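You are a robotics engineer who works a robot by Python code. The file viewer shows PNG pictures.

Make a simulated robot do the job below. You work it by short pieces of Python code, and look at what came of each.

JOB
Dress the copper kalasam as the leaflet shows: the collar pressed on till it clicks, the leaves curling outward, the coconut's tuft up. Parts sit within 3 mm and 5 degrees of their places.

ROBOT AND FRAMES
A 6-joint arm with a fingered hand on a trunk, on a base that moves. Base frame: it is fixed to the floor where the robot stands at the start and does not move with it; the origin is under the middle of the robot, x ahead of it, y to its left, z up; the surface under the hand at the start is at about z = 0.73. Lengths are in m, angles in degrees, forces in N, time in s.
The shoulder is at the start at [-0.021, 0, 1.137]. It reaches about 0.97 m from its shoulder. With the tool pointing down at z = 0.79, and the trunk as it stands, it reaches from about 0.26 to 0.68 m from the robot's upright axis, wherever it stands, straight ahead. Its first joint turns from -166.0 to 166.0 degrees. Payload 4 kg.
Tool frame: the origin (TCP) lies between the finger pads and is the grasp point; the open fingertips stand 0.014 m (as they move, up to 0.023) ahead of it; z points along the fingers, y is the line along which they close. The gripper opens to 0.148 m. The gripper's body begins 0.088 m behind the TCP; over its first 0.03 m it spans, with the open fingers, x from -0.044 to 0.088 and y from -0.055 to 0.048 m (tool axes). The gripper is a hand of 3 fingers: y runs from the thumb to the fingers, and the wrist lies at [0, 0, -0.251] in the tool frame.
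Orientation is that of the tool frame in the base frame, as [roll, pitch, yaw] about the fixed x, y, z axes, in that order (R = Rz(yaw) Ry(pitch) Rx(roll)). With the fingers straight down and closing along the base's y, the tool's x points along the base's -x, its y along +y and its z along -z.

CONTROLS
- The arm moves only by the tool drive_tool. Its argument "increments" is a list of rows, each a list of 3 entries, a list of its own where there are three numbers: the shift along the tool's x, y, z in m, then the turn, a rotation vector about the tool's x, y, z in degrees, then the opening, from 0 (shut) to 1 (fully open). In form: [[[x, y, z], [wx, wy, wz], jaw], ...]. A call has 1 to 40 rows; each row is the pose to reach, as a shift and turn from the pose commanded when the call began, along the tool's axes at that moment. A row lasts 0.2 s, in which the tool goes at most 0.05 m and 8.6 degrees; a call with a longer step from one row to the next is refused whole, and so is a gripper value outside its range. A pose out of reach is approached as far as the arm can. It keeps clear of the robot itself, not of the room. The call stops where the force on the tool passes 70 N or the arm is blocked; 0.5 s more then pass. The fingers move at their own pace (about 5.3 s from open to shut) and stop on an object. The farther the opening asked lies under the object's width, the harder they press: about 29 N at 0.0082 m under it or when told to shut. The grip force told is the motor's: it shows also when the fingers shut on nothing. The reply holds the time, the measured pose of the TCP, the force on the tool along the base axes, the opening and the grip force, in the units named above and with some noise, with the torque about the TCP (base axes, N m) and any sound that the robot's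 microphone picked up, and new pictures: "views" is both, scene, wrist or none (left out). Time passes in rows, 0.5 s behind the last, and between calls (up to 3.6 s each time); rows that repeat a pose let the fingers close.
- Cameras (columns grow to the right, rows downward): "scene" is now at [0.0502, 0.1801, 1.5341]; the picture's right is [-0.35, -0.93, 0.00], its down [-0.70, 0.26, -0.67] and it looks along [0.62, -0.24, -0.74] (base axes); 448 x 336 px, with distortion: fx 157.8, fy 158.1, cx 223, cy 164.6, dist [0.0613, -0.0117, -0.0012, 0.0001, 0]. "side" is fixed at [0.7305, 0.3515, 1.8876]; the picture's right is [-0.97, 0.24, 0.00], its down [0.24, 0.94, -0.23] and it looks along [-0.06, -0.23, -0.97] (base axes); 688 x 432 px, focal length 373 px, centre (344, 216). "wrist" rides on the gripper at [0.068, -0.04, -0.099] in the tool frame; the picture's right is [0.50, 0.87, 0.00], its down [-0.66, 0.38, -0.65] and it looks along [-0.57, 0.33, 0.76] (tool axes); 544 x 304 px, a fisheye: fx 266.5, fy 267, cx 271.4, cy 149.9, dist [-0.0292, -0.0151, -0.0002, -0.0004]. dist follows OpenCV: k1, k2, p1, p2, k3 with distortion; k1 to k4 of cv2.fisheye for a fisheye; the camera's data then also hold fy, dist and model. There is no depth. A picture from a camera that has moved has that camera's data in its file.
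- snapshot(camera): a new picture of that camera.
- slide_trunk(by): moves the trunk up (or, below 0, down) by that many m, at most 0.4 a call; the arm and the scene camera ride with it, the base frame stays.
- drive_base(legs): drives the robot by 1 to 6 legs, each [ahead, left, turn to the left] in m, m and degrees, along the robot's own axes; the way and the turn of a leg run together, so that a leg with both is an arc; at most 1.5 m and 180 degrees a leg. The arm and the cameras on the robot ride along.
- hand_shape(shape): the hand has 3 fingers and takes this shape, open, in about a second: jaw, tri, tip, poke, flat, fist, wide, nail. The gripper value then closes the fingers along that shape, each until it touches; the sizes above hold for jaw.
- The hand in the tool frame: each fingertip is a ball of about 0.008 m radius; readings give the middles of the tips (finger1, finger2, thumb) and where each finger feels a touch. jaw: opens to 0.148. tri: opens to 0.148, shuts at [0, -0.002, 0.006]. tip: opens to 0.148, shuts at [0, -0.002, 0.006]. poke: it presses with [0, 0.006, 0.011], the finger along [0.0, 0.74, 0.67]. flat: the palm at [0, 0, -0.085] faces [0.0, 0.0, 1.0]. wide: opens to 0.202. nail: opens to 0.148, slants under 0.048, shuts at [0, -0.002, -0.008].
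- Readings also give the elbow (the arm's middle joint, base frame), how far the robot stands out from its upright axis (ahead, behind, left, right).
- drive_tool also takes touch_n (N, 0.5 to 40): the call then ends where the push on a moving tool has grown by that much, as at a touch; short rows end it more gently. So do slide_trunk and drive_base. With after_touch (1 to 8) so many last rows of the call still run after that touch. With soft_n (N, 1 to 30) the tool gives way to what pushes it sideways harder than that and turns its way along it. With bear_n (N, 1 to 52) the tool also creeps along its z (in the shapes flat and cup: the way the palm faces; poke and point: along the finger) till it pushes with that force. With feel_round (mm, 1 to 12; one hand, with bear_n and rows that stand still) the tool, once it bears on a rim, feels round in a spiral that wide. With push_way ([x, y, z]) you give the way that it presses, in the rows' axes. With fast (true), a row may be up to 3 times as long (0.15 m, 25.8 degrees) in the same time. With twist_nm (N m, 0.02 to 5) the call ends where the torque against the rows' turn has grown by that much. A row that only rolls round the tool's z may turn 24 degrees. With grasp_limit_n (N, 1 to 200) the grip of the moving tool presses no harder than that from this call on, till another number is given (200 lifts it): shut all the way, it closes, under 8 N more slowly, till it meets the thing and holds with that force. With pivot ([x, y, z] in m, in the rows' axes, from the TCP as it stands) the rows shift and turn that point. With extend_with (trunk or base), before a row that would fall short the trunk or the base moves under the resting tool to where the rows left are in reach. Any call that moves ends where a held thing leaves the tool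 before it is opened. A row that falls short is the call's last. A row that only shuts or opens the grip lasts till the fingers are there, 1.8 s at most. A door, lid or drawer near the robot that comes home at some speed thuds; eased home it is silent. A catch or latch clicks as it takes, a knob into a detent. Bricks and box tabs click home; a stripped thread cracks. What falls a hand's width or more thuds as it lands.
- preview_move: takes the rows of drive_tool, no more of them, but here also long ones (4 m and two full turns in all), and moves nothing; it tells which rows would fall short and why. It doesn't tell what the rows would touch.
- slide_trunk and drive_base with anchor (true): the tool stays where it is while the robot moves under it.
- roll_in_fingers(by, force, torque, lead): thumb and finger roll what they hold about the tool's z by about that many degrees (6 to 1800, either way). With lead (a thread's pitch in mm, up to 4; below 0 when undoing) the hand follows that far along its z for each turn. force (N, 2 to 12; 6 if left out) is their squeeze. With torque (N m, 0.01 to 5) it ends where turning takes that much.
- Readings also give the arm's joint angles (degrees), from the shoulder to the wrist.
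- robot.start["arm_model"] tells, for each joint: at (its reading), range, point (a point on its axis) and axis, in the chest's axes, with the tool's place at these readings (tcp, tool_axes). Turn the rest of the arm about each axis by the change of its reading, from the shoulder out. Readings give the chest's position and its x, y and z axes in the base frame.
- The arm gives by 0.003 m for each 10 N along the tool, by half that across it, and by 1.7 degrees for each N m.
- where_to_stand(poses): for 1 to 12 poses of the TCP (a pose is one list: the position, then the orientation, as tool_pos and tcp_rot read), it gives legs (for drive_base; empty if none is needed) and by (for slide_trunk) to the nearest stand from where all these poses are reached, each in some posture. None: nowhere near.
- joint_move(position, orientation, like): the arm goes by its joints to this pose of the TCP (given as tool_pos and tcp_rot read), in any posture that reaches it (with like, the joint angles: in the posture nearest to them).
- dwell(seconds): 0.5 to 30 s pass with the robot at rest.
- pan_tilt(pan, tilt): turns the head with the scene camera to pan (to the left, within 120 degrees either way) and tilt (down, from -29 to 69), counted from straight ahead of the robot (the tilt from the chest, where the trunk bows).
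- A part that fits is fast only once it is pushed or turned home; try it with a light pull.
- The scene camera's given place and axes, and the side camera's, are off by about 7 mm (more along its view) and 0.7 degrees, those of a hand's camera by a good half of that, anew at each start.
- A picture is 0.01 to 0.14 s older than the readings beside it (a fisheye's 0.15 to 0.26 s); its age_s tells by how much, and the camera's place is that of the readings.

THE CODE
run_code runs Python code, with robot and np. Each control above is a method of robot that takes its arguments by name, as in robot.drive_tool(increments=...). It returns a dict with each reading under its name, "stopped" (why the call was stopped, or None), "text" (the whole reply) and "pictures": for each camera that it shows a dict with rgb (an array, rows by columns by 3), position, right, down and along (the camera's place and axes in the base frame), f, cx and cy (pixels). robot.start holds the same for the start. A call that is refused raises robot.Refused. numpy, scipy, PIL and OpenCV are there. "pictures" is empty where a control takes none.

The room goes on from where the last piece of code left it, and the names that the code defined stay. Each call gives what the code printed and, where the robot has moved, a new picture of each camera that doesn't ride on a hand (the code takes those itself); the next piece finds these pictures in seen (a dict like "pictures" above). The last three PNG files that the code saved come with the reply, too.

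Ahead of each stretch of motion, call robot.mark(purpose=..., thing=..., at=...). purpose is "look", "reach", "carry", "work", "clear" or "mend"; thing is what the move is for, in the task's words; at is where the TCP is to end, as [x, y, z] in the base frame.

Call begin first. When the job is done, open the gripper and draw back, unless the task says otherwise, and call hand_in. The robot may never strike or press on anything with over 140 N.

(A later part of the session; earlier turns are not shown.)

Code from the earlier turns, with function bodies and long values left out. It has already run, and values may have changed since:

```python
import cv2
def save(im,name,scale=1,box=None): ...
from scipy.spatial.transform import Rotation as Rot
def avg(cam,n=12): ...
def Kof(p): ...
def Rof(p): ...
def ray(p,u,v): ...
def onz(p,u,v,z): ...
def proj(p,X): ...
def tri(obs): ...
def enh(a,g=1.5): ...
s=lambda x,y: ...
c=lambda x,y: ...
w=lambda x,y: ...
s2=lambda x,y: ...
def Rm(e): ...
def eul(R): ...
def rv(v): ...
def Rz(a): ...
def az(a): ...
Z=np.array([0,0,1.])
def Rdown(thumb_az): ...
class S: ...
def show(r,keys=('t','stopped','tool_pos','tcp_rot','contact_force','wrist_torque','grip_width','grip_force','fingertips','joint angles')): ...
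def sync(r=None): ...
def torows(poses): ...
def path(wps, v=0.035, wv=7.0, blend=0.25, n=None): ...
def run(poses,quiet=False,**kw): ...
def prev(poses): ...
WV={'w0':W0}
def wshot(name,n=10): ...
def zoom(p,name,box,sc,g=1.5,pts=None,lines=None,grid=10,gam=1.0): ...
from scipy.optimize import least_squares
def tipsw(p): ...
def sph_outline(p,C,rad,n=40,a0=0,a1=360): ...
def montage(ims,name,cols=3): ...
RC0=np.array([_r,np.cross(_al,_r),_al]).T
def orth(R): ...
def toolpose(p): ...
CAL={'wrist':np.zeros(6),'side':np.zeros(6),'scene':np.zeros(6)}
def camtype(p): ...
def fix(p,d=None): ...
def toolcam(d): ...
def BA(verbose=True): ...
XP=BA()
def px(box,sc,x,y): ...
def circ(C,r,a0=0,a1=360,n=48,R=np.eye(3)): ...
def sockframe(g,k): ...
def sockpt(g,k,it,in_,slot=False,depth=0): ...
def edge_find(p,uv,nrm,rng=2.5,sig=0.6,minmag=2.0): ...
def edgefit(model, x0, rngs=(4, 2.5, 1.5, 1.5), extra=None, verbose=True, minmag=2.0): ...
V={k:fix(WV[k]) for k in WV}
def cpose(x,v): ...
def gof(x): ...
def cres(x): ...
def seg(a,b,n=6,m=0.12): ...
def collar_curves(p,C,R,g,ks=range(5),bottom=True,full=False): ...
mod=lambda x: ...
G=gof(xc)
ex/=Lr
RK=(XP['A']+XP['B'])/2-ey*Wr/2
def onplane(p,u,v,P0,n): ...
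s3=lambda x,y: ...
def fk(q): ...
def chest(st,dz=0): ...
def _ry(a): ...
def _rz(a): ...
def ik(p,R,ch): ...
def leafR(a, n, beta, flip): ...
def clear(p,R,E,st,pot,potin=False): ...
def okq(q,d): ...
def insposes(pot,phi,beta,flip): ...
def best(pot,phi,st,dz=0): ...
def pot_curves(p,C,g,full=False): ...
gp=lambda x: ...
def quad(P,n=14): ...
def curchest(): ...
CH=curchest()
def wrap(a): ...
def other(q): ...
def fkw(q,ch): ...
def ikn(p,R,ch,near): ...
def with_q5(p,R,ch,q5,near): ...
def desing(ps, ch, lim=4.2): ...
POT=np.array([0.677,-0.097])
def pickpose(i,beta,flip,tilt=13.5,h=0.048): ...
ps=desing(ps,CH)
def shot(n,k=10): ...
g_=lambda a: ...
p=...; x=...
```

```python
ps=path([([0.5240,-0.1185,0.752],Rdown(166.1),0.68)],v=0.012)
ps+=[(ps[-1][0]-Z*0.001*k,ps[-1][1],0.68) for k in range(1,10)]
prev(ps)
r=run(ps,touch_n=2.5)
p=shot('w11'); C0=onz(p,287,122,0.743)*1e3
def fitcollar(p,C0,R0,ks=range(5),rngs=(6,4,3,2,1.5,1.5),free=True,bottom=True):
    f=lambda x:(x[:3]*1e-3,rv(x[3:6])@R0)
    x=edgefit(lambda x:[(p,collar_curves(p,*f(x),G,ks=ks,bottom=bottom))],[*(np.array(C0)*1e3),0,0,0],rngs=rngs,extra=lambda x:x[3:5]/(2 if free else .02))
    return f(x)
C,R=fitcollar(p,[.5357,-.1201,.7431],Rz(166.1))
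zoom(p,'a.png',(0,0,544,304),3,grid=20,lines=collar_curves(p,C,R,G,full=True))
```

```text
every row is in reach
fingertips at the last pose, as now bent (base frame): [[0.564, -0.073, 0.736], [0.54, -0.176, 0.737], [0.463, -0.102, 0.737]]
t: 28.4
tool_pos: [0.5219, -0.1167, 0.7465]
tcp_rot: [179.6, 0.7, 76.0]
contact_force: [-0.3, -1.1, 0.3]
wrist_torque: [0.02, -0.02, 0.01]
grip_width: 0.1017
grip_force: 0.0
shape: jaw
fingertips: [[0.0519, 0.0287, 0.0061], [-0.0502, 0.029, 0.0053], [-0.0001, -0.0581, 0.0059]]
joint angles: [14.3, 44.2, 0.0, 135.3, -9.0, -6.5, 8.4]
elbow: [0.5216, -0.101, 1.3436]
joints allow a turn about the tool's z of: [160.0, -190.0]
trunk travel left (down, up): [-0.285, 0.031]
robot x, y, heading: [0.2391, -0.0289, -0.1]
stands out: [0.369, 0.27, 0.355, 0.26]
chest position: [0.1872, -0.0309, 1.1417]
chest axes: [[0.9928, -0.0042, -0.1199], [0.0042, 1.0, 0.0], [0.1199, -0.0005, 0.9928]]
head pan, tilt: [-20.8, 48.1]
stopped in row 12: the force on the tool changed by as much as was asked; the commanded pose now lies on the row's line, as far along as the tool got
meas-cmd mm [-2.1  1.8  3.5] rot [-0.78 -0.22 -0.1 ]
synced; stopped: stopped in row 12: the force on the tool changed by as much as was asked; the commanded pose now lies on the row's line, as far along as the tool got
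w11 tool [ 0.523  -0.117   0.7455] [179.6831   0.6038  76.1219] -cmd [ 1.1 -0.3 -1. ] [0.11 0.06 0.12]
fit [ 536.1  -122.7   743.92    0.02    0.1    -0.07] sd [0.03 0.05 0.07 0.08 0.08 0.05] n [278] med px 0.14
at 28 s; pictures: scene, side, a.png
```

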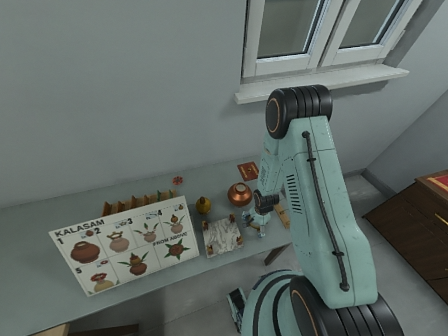

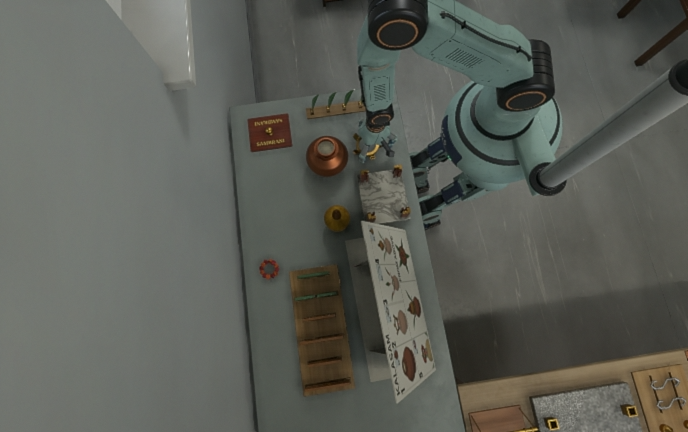

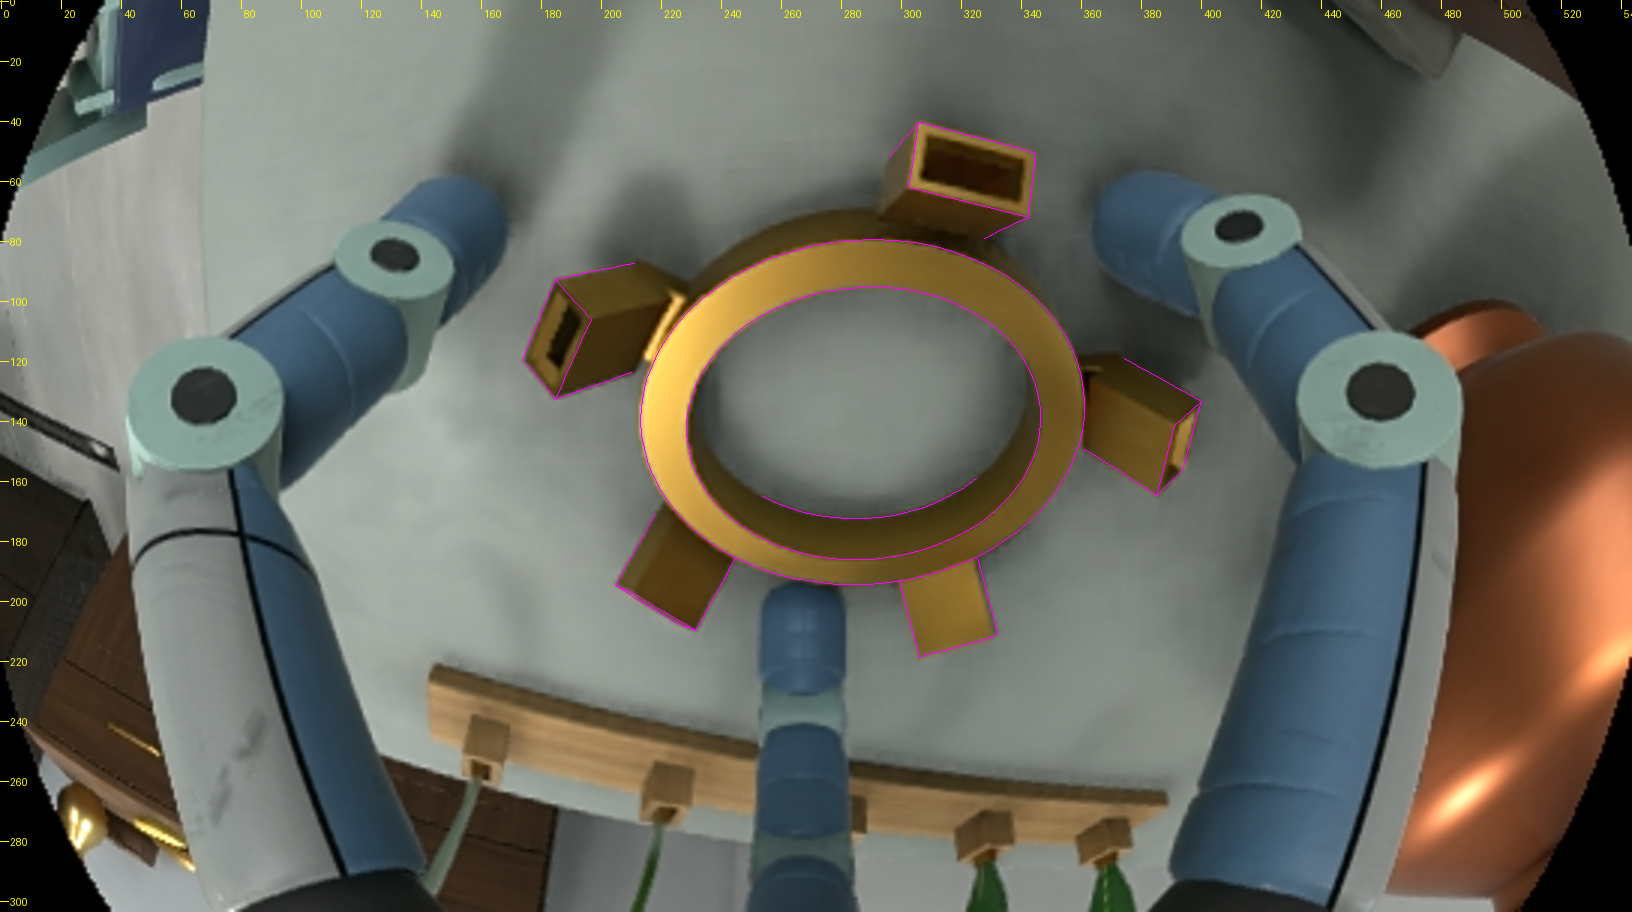

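```python
CAL['wrist']=CAL['wrist'].copy(); CAL['wrist'][:3]+=RC0.T@np.array([0,0,2.3])
V={k:fix(WV[k]) for k in WV}
S.p=np.array([0.524,-0.1185,0.7457]);S.R=Rdown(166.1)
p1=S.p+S.R@np.array([-0.0024,0.0005,-0.0006])
r=run([(p1,S.R,0.64),(p1,S.R,0.48),(p1,S.R,0.48)])
p=shot('w12')
C,R=fitcollar(p,[.5357,-.1227,.7416],Rz(166.1))
tp,tR=toolpose(p);print('in tool',tR.T@(C-tp)*1e3,eul(tR.T@R))
zoom(p,'a.png',(0,0,544,304),3,grid=20,lines=collar_curves(p,C,R,G,full=True))
```

```text
t: 29.7
tool_pos: [0.5222, -0.1198, 0.7464]
tcp_rot: [-180.0, 0.6, 76.1]
contact_force: [-0.4, 0.5, 1.1]
mean force: [-0.57, -0.17, 0.92]
wrist_torque: [-0.01, -0.09, 0.0]
grip_width: 0.076
grip_force: 17.5
shape: jaw
fingertips: [[0.0406, 0.0228, 0.0065], [-0.0402, 0.0233, 0.0058], [-0.0006, -0.0453, 0.0051]]
touch: [[0.0357, 0.0204, 0.0055], [-0.0352, 0.0222, 0.0057], [-0.0005, -0.0414, -0.0028]]
joint angles: [14.8, 44.1, 0.0, 135.0, -11.3, -5.9, 10.2]
elbow: [0.522, -0.1038, 1.3414]
joints allow a turn about the tool's z of: [160.0, -190.0]
trunk travel left (down, up): [-0.285, 0.031]
robot x, y, heading: [0.2391, -0.0289, -0.1]
stands out: [0.369, 0.27, 0.355, 0.26]
chest position: [0.1872, -0.0309, 1.1417]
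chest axes: [[0.9928, -0.0042, -0.1199], [0.0042, 1.0, 0.0], [0.1199, -0.0005, 0.9928]]
head pan, tilt: [-20.8, 48.1]
meas-cmd mm [-1.7  1.1  0.1] rot [-0.58  0.14  0.  ]
w12 tool [ 0.5219 -0.1199  0.746 ] [-179.9276    0.6256   76.0952] -cmd [-2.   1.  -0.3] [-0.59  0.22 -0.01]
fit [ 535.1  -122.45  742.74    0.28    2.18   -0.03] sd [0.03 0.06 0.08 0.1  0.08 0.05] n [268] med px 0.17
in tool [ 0.7287 13.4057  3.235 ] [179.6232   2.1162 -89.9957]
at 30 s; pictures: scene, side, a.png
```

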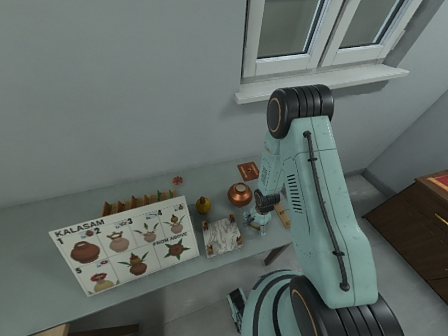

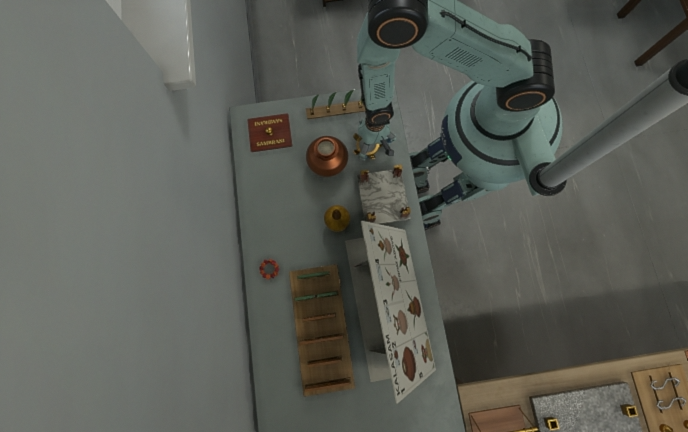

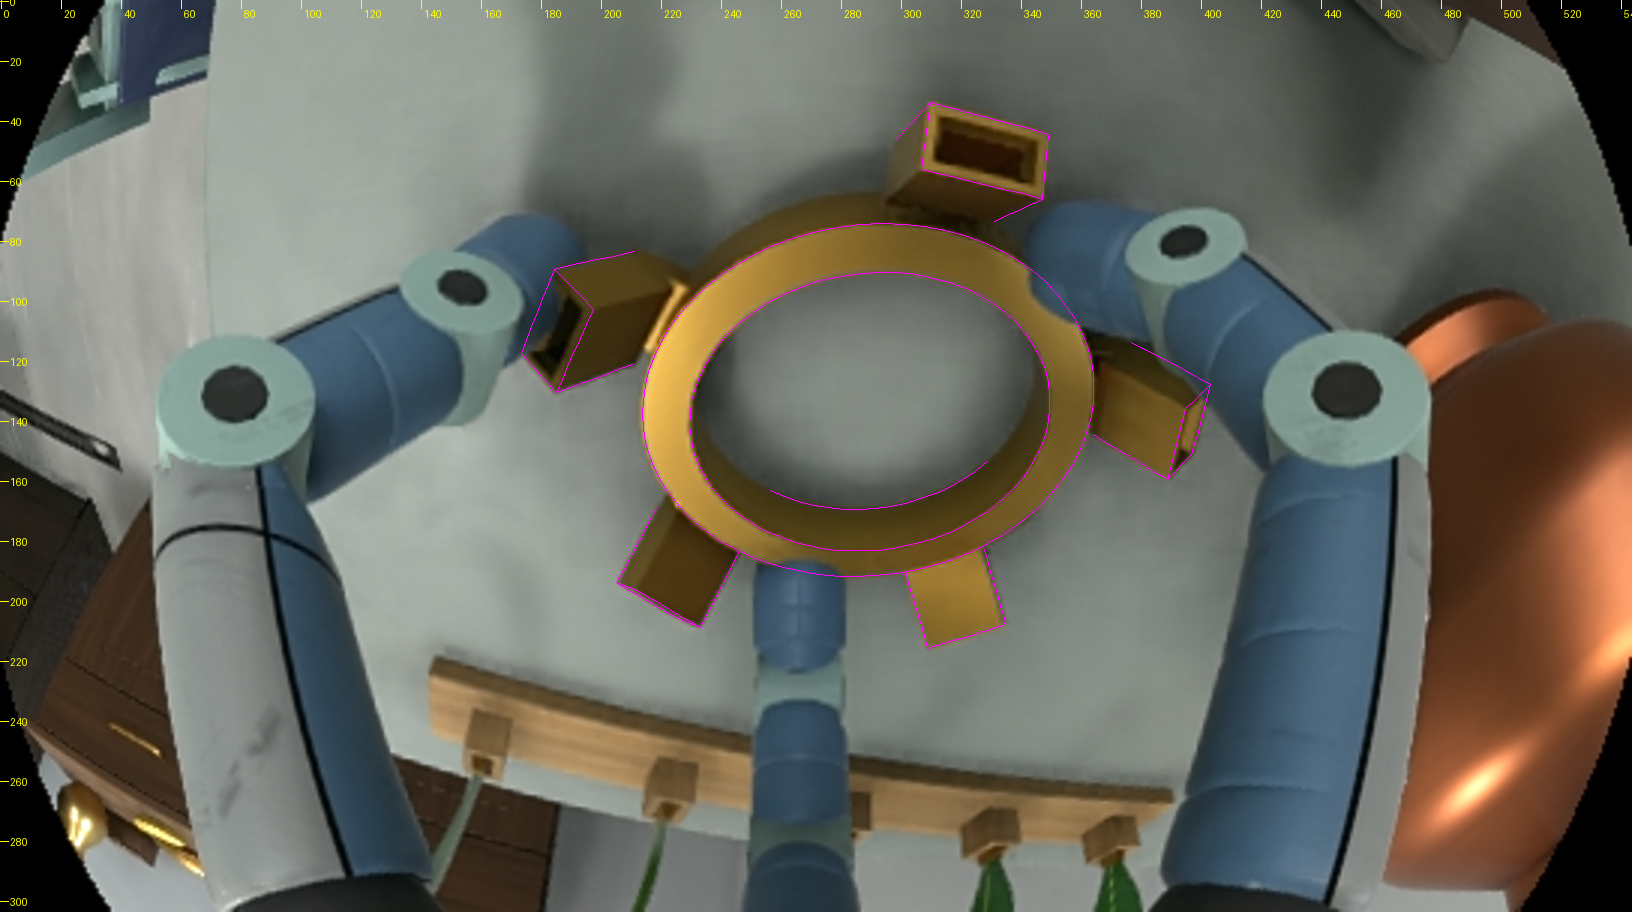

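```python
CT=(tR.T@(C-tp),tR.T@R)
def pot_curves(p,C,g,R=np.eye(3)):
    o_=R.T@(p['position']-C); ca=np.degrees(np.arctan2(o_[1],o_[0])); m=1e-3;O=np.zeros(3)
    cs=[circ(O,g['ri']*m,ca-55,ca+55,40),circ(O,g['ro']*m,ca+135,ca+225,30),circ(O-Z*g['dr']*m,g['ri']*m,ca+115,ca+245,40),
            circ(O-Z*g['dl']*m,g['rl']*m,ca-95,ca-45,20),circ(O-Z*g['dl']*m,g['rl']*m,ca+45,ca+95,20),circ(O-Z*g['dl']*m,g['rb']*m,ca-65,ca+65,30),circ(O,g['ro']*m,ca-90,ca+90,40),
            circ(O,g['ri']*m,ca-120,ca-70,16),circ(O,g['ri']*m,ca+70,ca+120,16)]
    return [C+c_@R.T for c_ in cs]
vs=['w4','w8','w9']; cen={'w4':(268,98),'w8':(258.5,162),'w9':(271.5,98)}
x0=np.r_[np.concatenate([onz(V[v],*cen[v],0.8605)*1e3 for v in vs]),24.9,27.8,15,12,36.5,29]
gp=lambda x:dict(zip(['ri','ro','dr','dl','rl','rb'],x[9:]))
xp=edgefit(lambda x:[(V[v],pot_curves(V[v],x[3*i:3*i+3]*1e-3,gp(x))) for i,v in enumerate(vs)],x0,rngs=(6,4,3,2,1.5,1.5),extra=lambda x:[(x[9]-25)/.02],minmag=1.0);GP=gp(xp)
montage([zoom(V[v],None,bx,sc_,g=2.2,gam=.8,lines=pot_curves(V[v],xp[3*i:3*i+3]*1e-3,GP)) for i,v,bx,sc_ in((1,'w8',(170,50,350,220),5),(2,'w9',(200,15,345,145),5))],'a.png',2)
print(toolpose(WV['w8'])[0],toolpose(WV['w9'])[0])
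```

```text
fit [908.48 -19.89 860.41 679.15 -97.27 861.75 677.91 -95.91 864.77  25.
  27.89  15.93  15.65  37.09  29.06] sd [0.04 0.09 0.18 0.03 0.08 0.1  0.04 0.09 0.17 0.02 0.04 0.06 0.16 0.05
 0.06] n [236, 238, 237] med px 0.15
[ 0.6818 -0.0967  0.8416] [ 0.6748 -0.097   0.9013]
at 30 s; pictures: a.png
```

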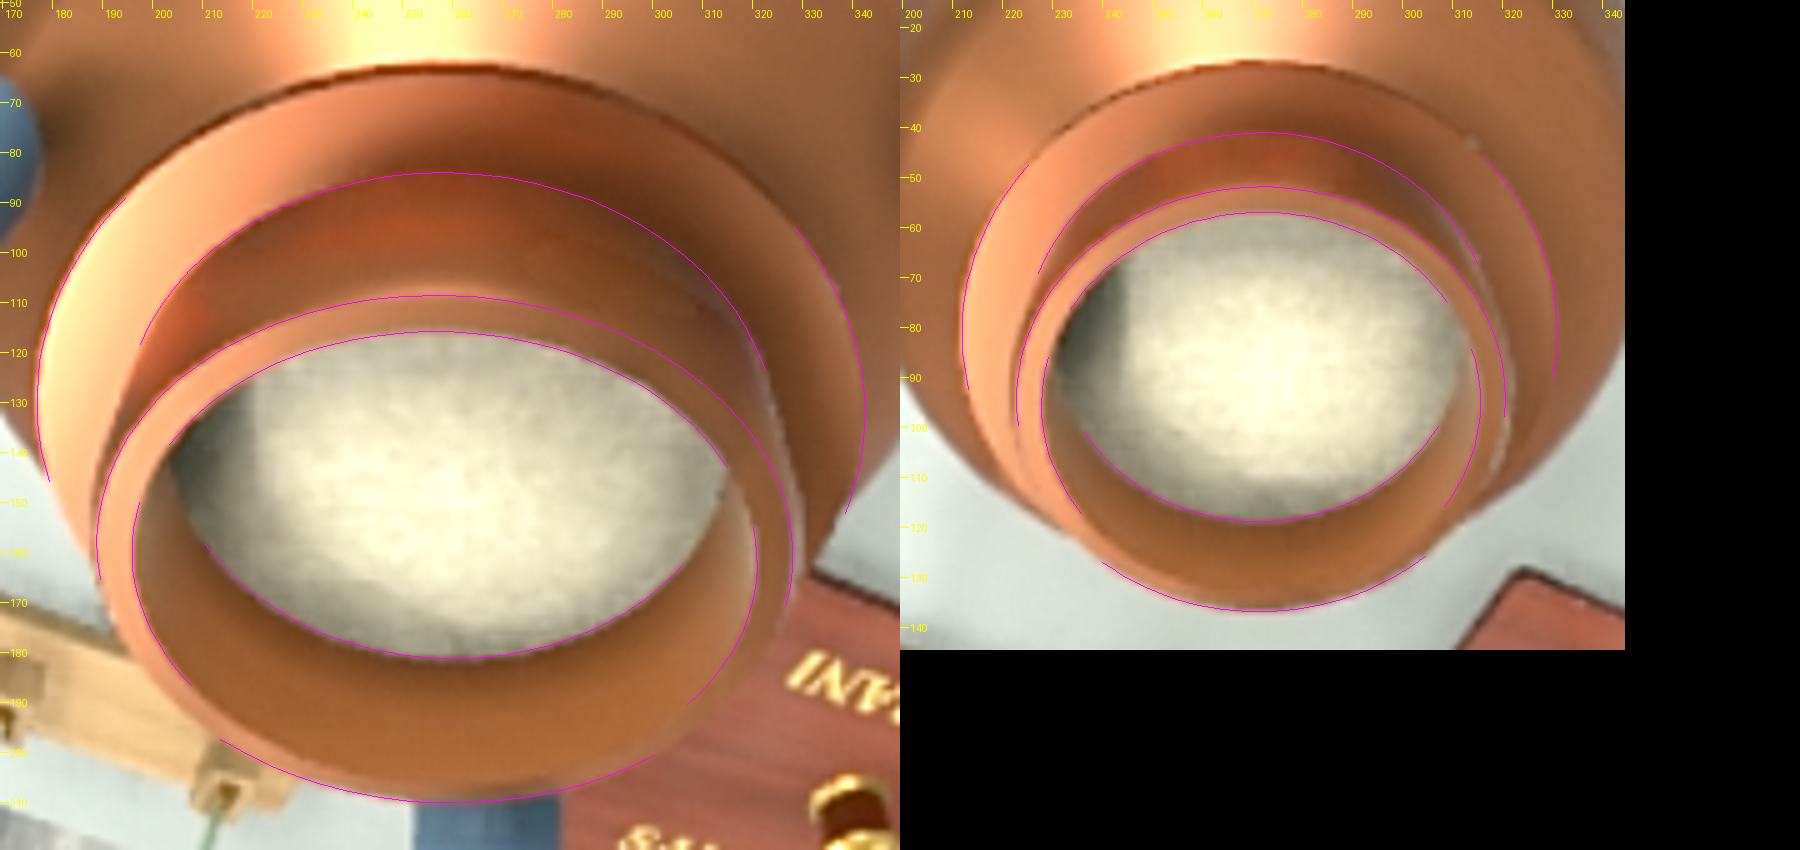

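```python
GP={k:v*0.993 for k,v in GP.items()}
def tool_for(Cd,Rd,CT): Rt=Rd@CT[1].T; return np.array(Cd)-Rt@CT[0],Rt
pt,Rt=tool_for([0.679,-0.097,0.881],Rz(157.5),CT)
robot.mark(purpose='carry',thing='collar',at=list(map(float,pt-Z*0.022)))
ps=path([(S.p+[0,0,0.11],None,None),([0.56,-0.114,0.90],None,None),(pt+[-0.015,0,0.016],Rt,None),(pt,Rt,None)],v=0.026)
ps=desing(ps,CH); prev(ps); run(ps)
p=shot('w13');tp,tR=toolpose(p)
C,R=fitcollar(p,tp+tR@CT[0],tR@CT[1]);CT=(tR.T@(C-tp),tR.T@R);print('in tool',CT[0]*1e3,eul(CT[1]),eul(R))
zoom(p,'a.png',(150,10,420,230),6,grid=20,g=2,gam=.8,lines=collar_curves(p,C,R,G,full=True)+pot_curves(p,np.array([.679,-.097,.862]),GP))
zoom(p,'b.png',(150,10,420,230),6,grid=20,g=2,gam=.8)
```

```text
[ 0.524 -0.121  0.758] [ 15.2  42.1   0.  135.5 -17.4  -4.7  16. ]
[ 0.524 -0.121  0.782] [ 14.4  37.7   0.  137.   -5.3  -1.6   4.7]
[ 0.524 -0.121  0.806] [ 14.7  33.4   0.  137.8   8.2   2.5  -9.1]
[ 0.524 -0.121  0.829] [ 15.9  28.9   0.  138.9  18.8   5.8 -20.8]
[ 0.525 -0.121  0.853] [ 15.9  24.7   0.  139.3  11.3   9.6 -13.3]
[ 0.537 -0.118  0.872] [ 15.1  21.8   0.  137.7   7.4  14.   -8.4]
[ 0.552 -0.116  0.89 ] [ 14.   19.6   0.  135.2   5.2  18.5  -5.2]
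[ 0.571 -0.111  0.9  ] [ 12.6  19.4   0.  132.2   3.9  21.5  -1.5]
[ 0.594 -0.106  0.9  ] [ 11.   20.9   0.  128.7   2.7  22.9   3.5]
[ 0.617 -0.101  0.9  ] [  9.4  22.6   0.  125.    1.5  24.4   8.3]
[ 0.64  -0.095  0.9  ] [  8.   24.4   0.  121.2   0.4  25.9  12.9]
[ 0.66  -0.092  0.891] [  7.2  27.2   0.  117.7  -0.1  26.4  15.2]
[ 0.666 -0.092  0.884] [  7.1  28.6   0.  116.4  -0.2  26.2  15.4]
would fall short: row 3 (row 3: the arm can't take that pose from this posture; short by 0.015 m and 0.0 degrees; another posture of the arm reaches the last pose; with extend_with the robot looks for a place from which the rows are in reach)
fingertips at the last pose, as now bent (base frame): [[0.702, -0.06, 0.877], [0.671, -0.135, 0.878], [0.623, -0.072, 0.876]]
t: 30.7
tool_pos: [0.5209, -0.1186, 0.7926]
tcp_rot: [179.8, 1.7, 75.9]
contact_force: [-0.2, -0.3, -1.3]
wrist_torque: [0.01, 0.01, 0.0]
grip_width: 0.076
grip_force: 17.7
shape: jaw
fingertips: [[0.0406, 0.0228, 0.0065], [-0.0402, 0.0233, 0.0058], [-0.0006, -0.0453, 0.0051]]
touch: [[0.0359, 0.021, 0.0066], [-0.0353, 0.0221, 0.0062], [0.0003, -0.0421, -0.0027]]
joint angles: [14.2, 35.6, 0.0, 138.2, 2.5, -0.7, -2.9]
elbow: [0.4896, -0.0921, 1.3882]
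out of reach, approached as far as the arm can: row 3 (row 3: the arm can't take that pose from this posture; short by 0.013 m and 0.0 degrees)
joints allow a turn about the tool's z of: [330.0, -220.0]
trunk travel left (down, up): [-0.285, 0.031]
robot x, y, heading: [0.2391, -0.0289, -0.1]
stands out: [0.35, 0.269, 0.355, 0.26]
chest position: [0.1875, -0.031, 1.1417]
chest axes: [[0.9927, -0.0042, -0.1202], [0.0042, 1.0, 0.0001], [0.1202, -0.0006, 0.9927]]
head pan, tilt: [-20.8, 48.1]
meas-cmd mm [-145.3  -26.1  -91.1] rot [-0.66  2.24  8.36]
w13 tool [ 0.5223 -0.1197  0.7921] [179.7234   1.7553  76.0943] -cmd [-143.9  -27.2  -91.6] [-0.74  2.18  8.55]
fit [ 535.54 -122.18  788.56    0.07    0.22    0.2 ] sd [0.03 0.06 0.08 0.1  0.09 0.05] n [273] med px 0.17
in tool [ 0.8812 13.38    3.617 ] [179.6085   2.3409 -90.2027] [  1.366   -2.0695 166.2336]
at 31 s; pictures: scene, side, a.png, b.png
```

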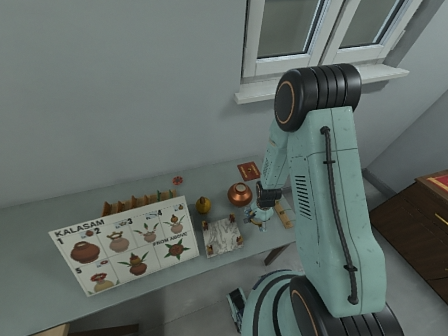

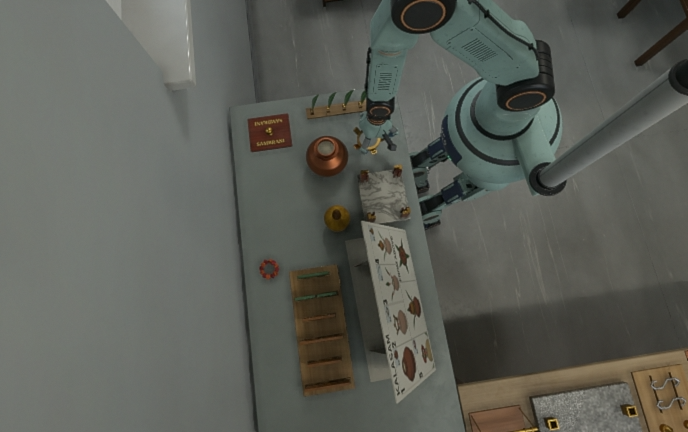

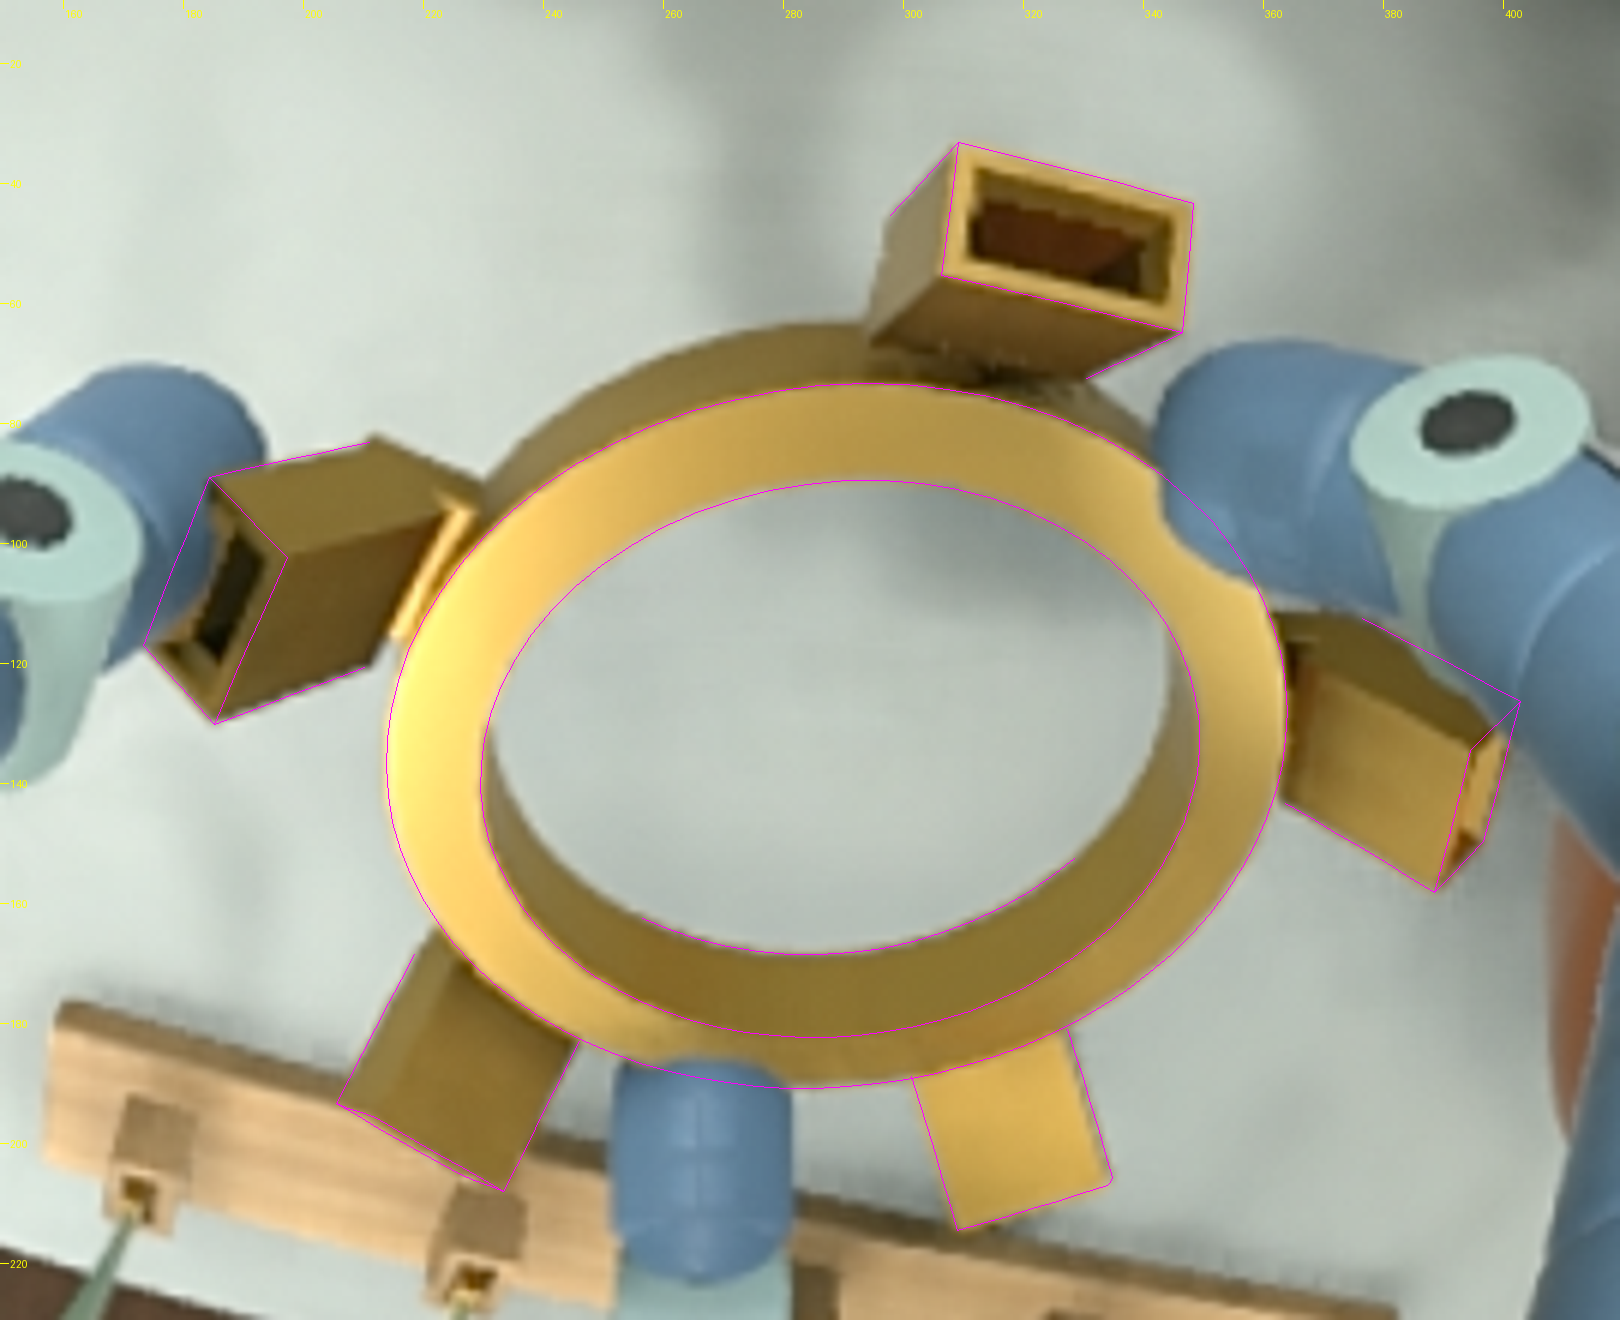

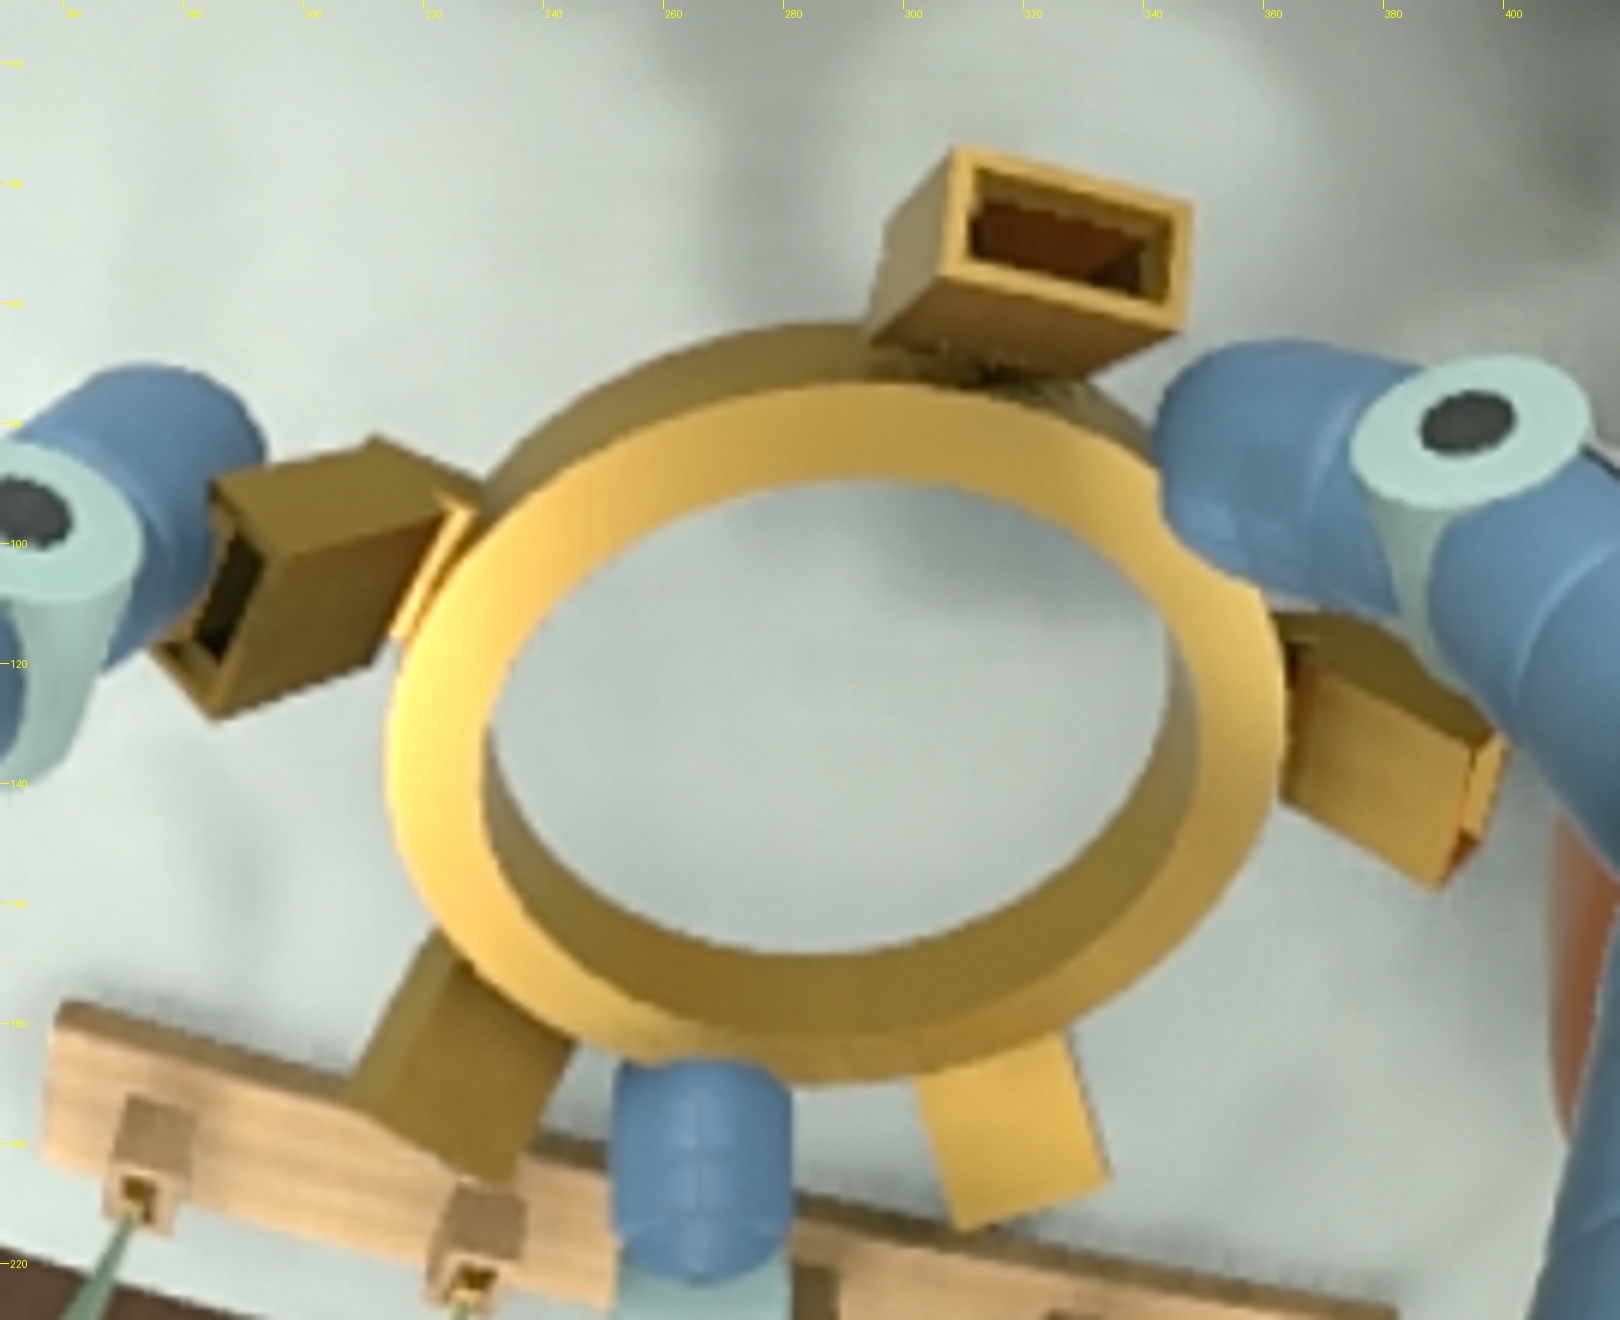

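```python
def prev(poses,quiet=False):
    t=robot.preview_move(increments=torows(poses))['text']
    if not quiet: print(t.split('\n')[0])
    return t.startswith('every row')
_run=run
def run(poses,quiet=False,check=True,**kw):
    if check and not prev(poses,True): prev(poses); raise RuntimeError('not in reach')
    r=_run(poses,quiet,**kw)
    if 'out of reach' in r['text']: sync(r); print('FELL SHORT')
    return r
S.p,S.R=toolpose(WV['w13']); S.p=S.p+[0.001,-0.0005,0]
pt,Rt=tool_for([0.679,-0.097,0.881],Rz(157.5),CT)
base=path([([0.535,-0.119,0.86],Rdown(166),None),([0.565,-0.113,0.90],None,None),(pt+[-0.015,0,0.016],Rt,None),(pt,Rt,None)],v=0.026)
import io,contextlib
for lim in (1.0,0.5,2,0):
    with contextlib.redirect_stdout(io.StringIO()): ps=desing(base,CH,lim)
    ps[-3:]=base[-3:]
    print(lim,end=' ')
    if prev(ps): break
```

```text
1.0 every row is in reach
at 31 s; pictures: scene, side
```

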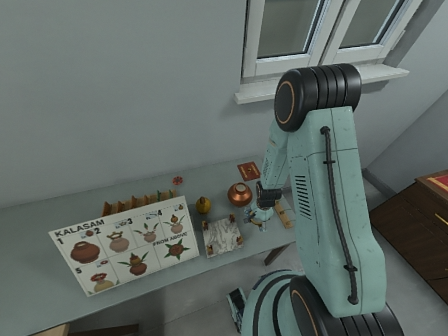

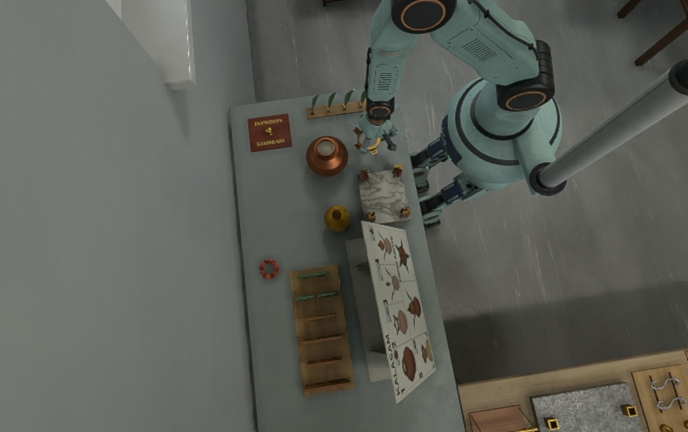

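```python
run(ps)
p=shot('w14');tp,tR=toolpose(p)
C,R=fitcollar(p,tp+tR@CT[0],tR@CT[1],rngs=(2,1.5,1.5));CT=(tR.T@(C-tp),tR.T@R);print('in tool',CT[0]*1e3,eul(CT[1]),eul(R))
zoom(p,'a.png',(150,10,420,230),6,grid=20,g=2,gam=.8,lines=collar_curves(p,C,R,G,full=True)+pot_curves(p,np.array([.679,-.097,.862]),GP))
zoom(p,'b.png',(150,10,420,230),6,grid=20,g=2,gam=.8)
```

```text
t: 33.4
tool_pos: [0.6655, -0.0887, 0.8845]
tcp_rot: [178.1, 0.4, 67.3]
contact_force: [-0.2, -0.3, -1.2]
wrist_torque: [0.04, 0.03, 0.01]
grip_width: 0.0756
grip_force: 16.4
shape: jaw
fingertips: [[0.0403, 0.0245, 0.0066], [-0.0403, 0.0237, 0.006], [0.0, -0.0441, 0.0052]]
touch: [[0.0355, 0.0233, 0.0068], [-0.0351, 0.0236, 0.006], [0.0, -0.0413, -0.003]]
joint angles: [6.7, 28.4, 0.0, 116.6, -0.1, 26.4, 15.9]
elbow: [0.4623, -0.0572, 1.42]
joints allow a turn about the tool's z of: [150.0, -190.0]
trunk travel left (down, up): [-0.285, 0.031]
robot x, y, heading: [0.239, -0.0289, -0.1]
stands out: [0.493, 0.269, 0.355, 0.26]
chest position: [0.1872, -0.0309, 1.1417]
chest axes: [[0.9928, -0.0042, -0.12], [0.0042, 1.0, 0.0], [0.12, -0.0005, 0.9928]]
head pan, tilt: [-20.8, 48.1]
meas-cmd mm [-0.7  3.9  0.4] rot [ 0.16  0.41 -0.  ]
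w14 tool [ 0.6654 -0.0884  0.8835] [178.0157   0.4315  67.281 ] -cmd [-0.8  4.1 -0.5] [ 0.09  0.35 -0.02]
fit [678.98 -93.33 880.44  -0.04  -0.18  -0.17] sd [0.03 0.06 0.08 0.09 0.09 0.06] n [253] med px 0.15
in tool [ 0.7675 14.3224  3.5969] [179.5814   2.1599 -90.0354] [  0.0141  -0.1758 157.315 ]
at 33 s; pictures: scene, side, a.png, b.png
```

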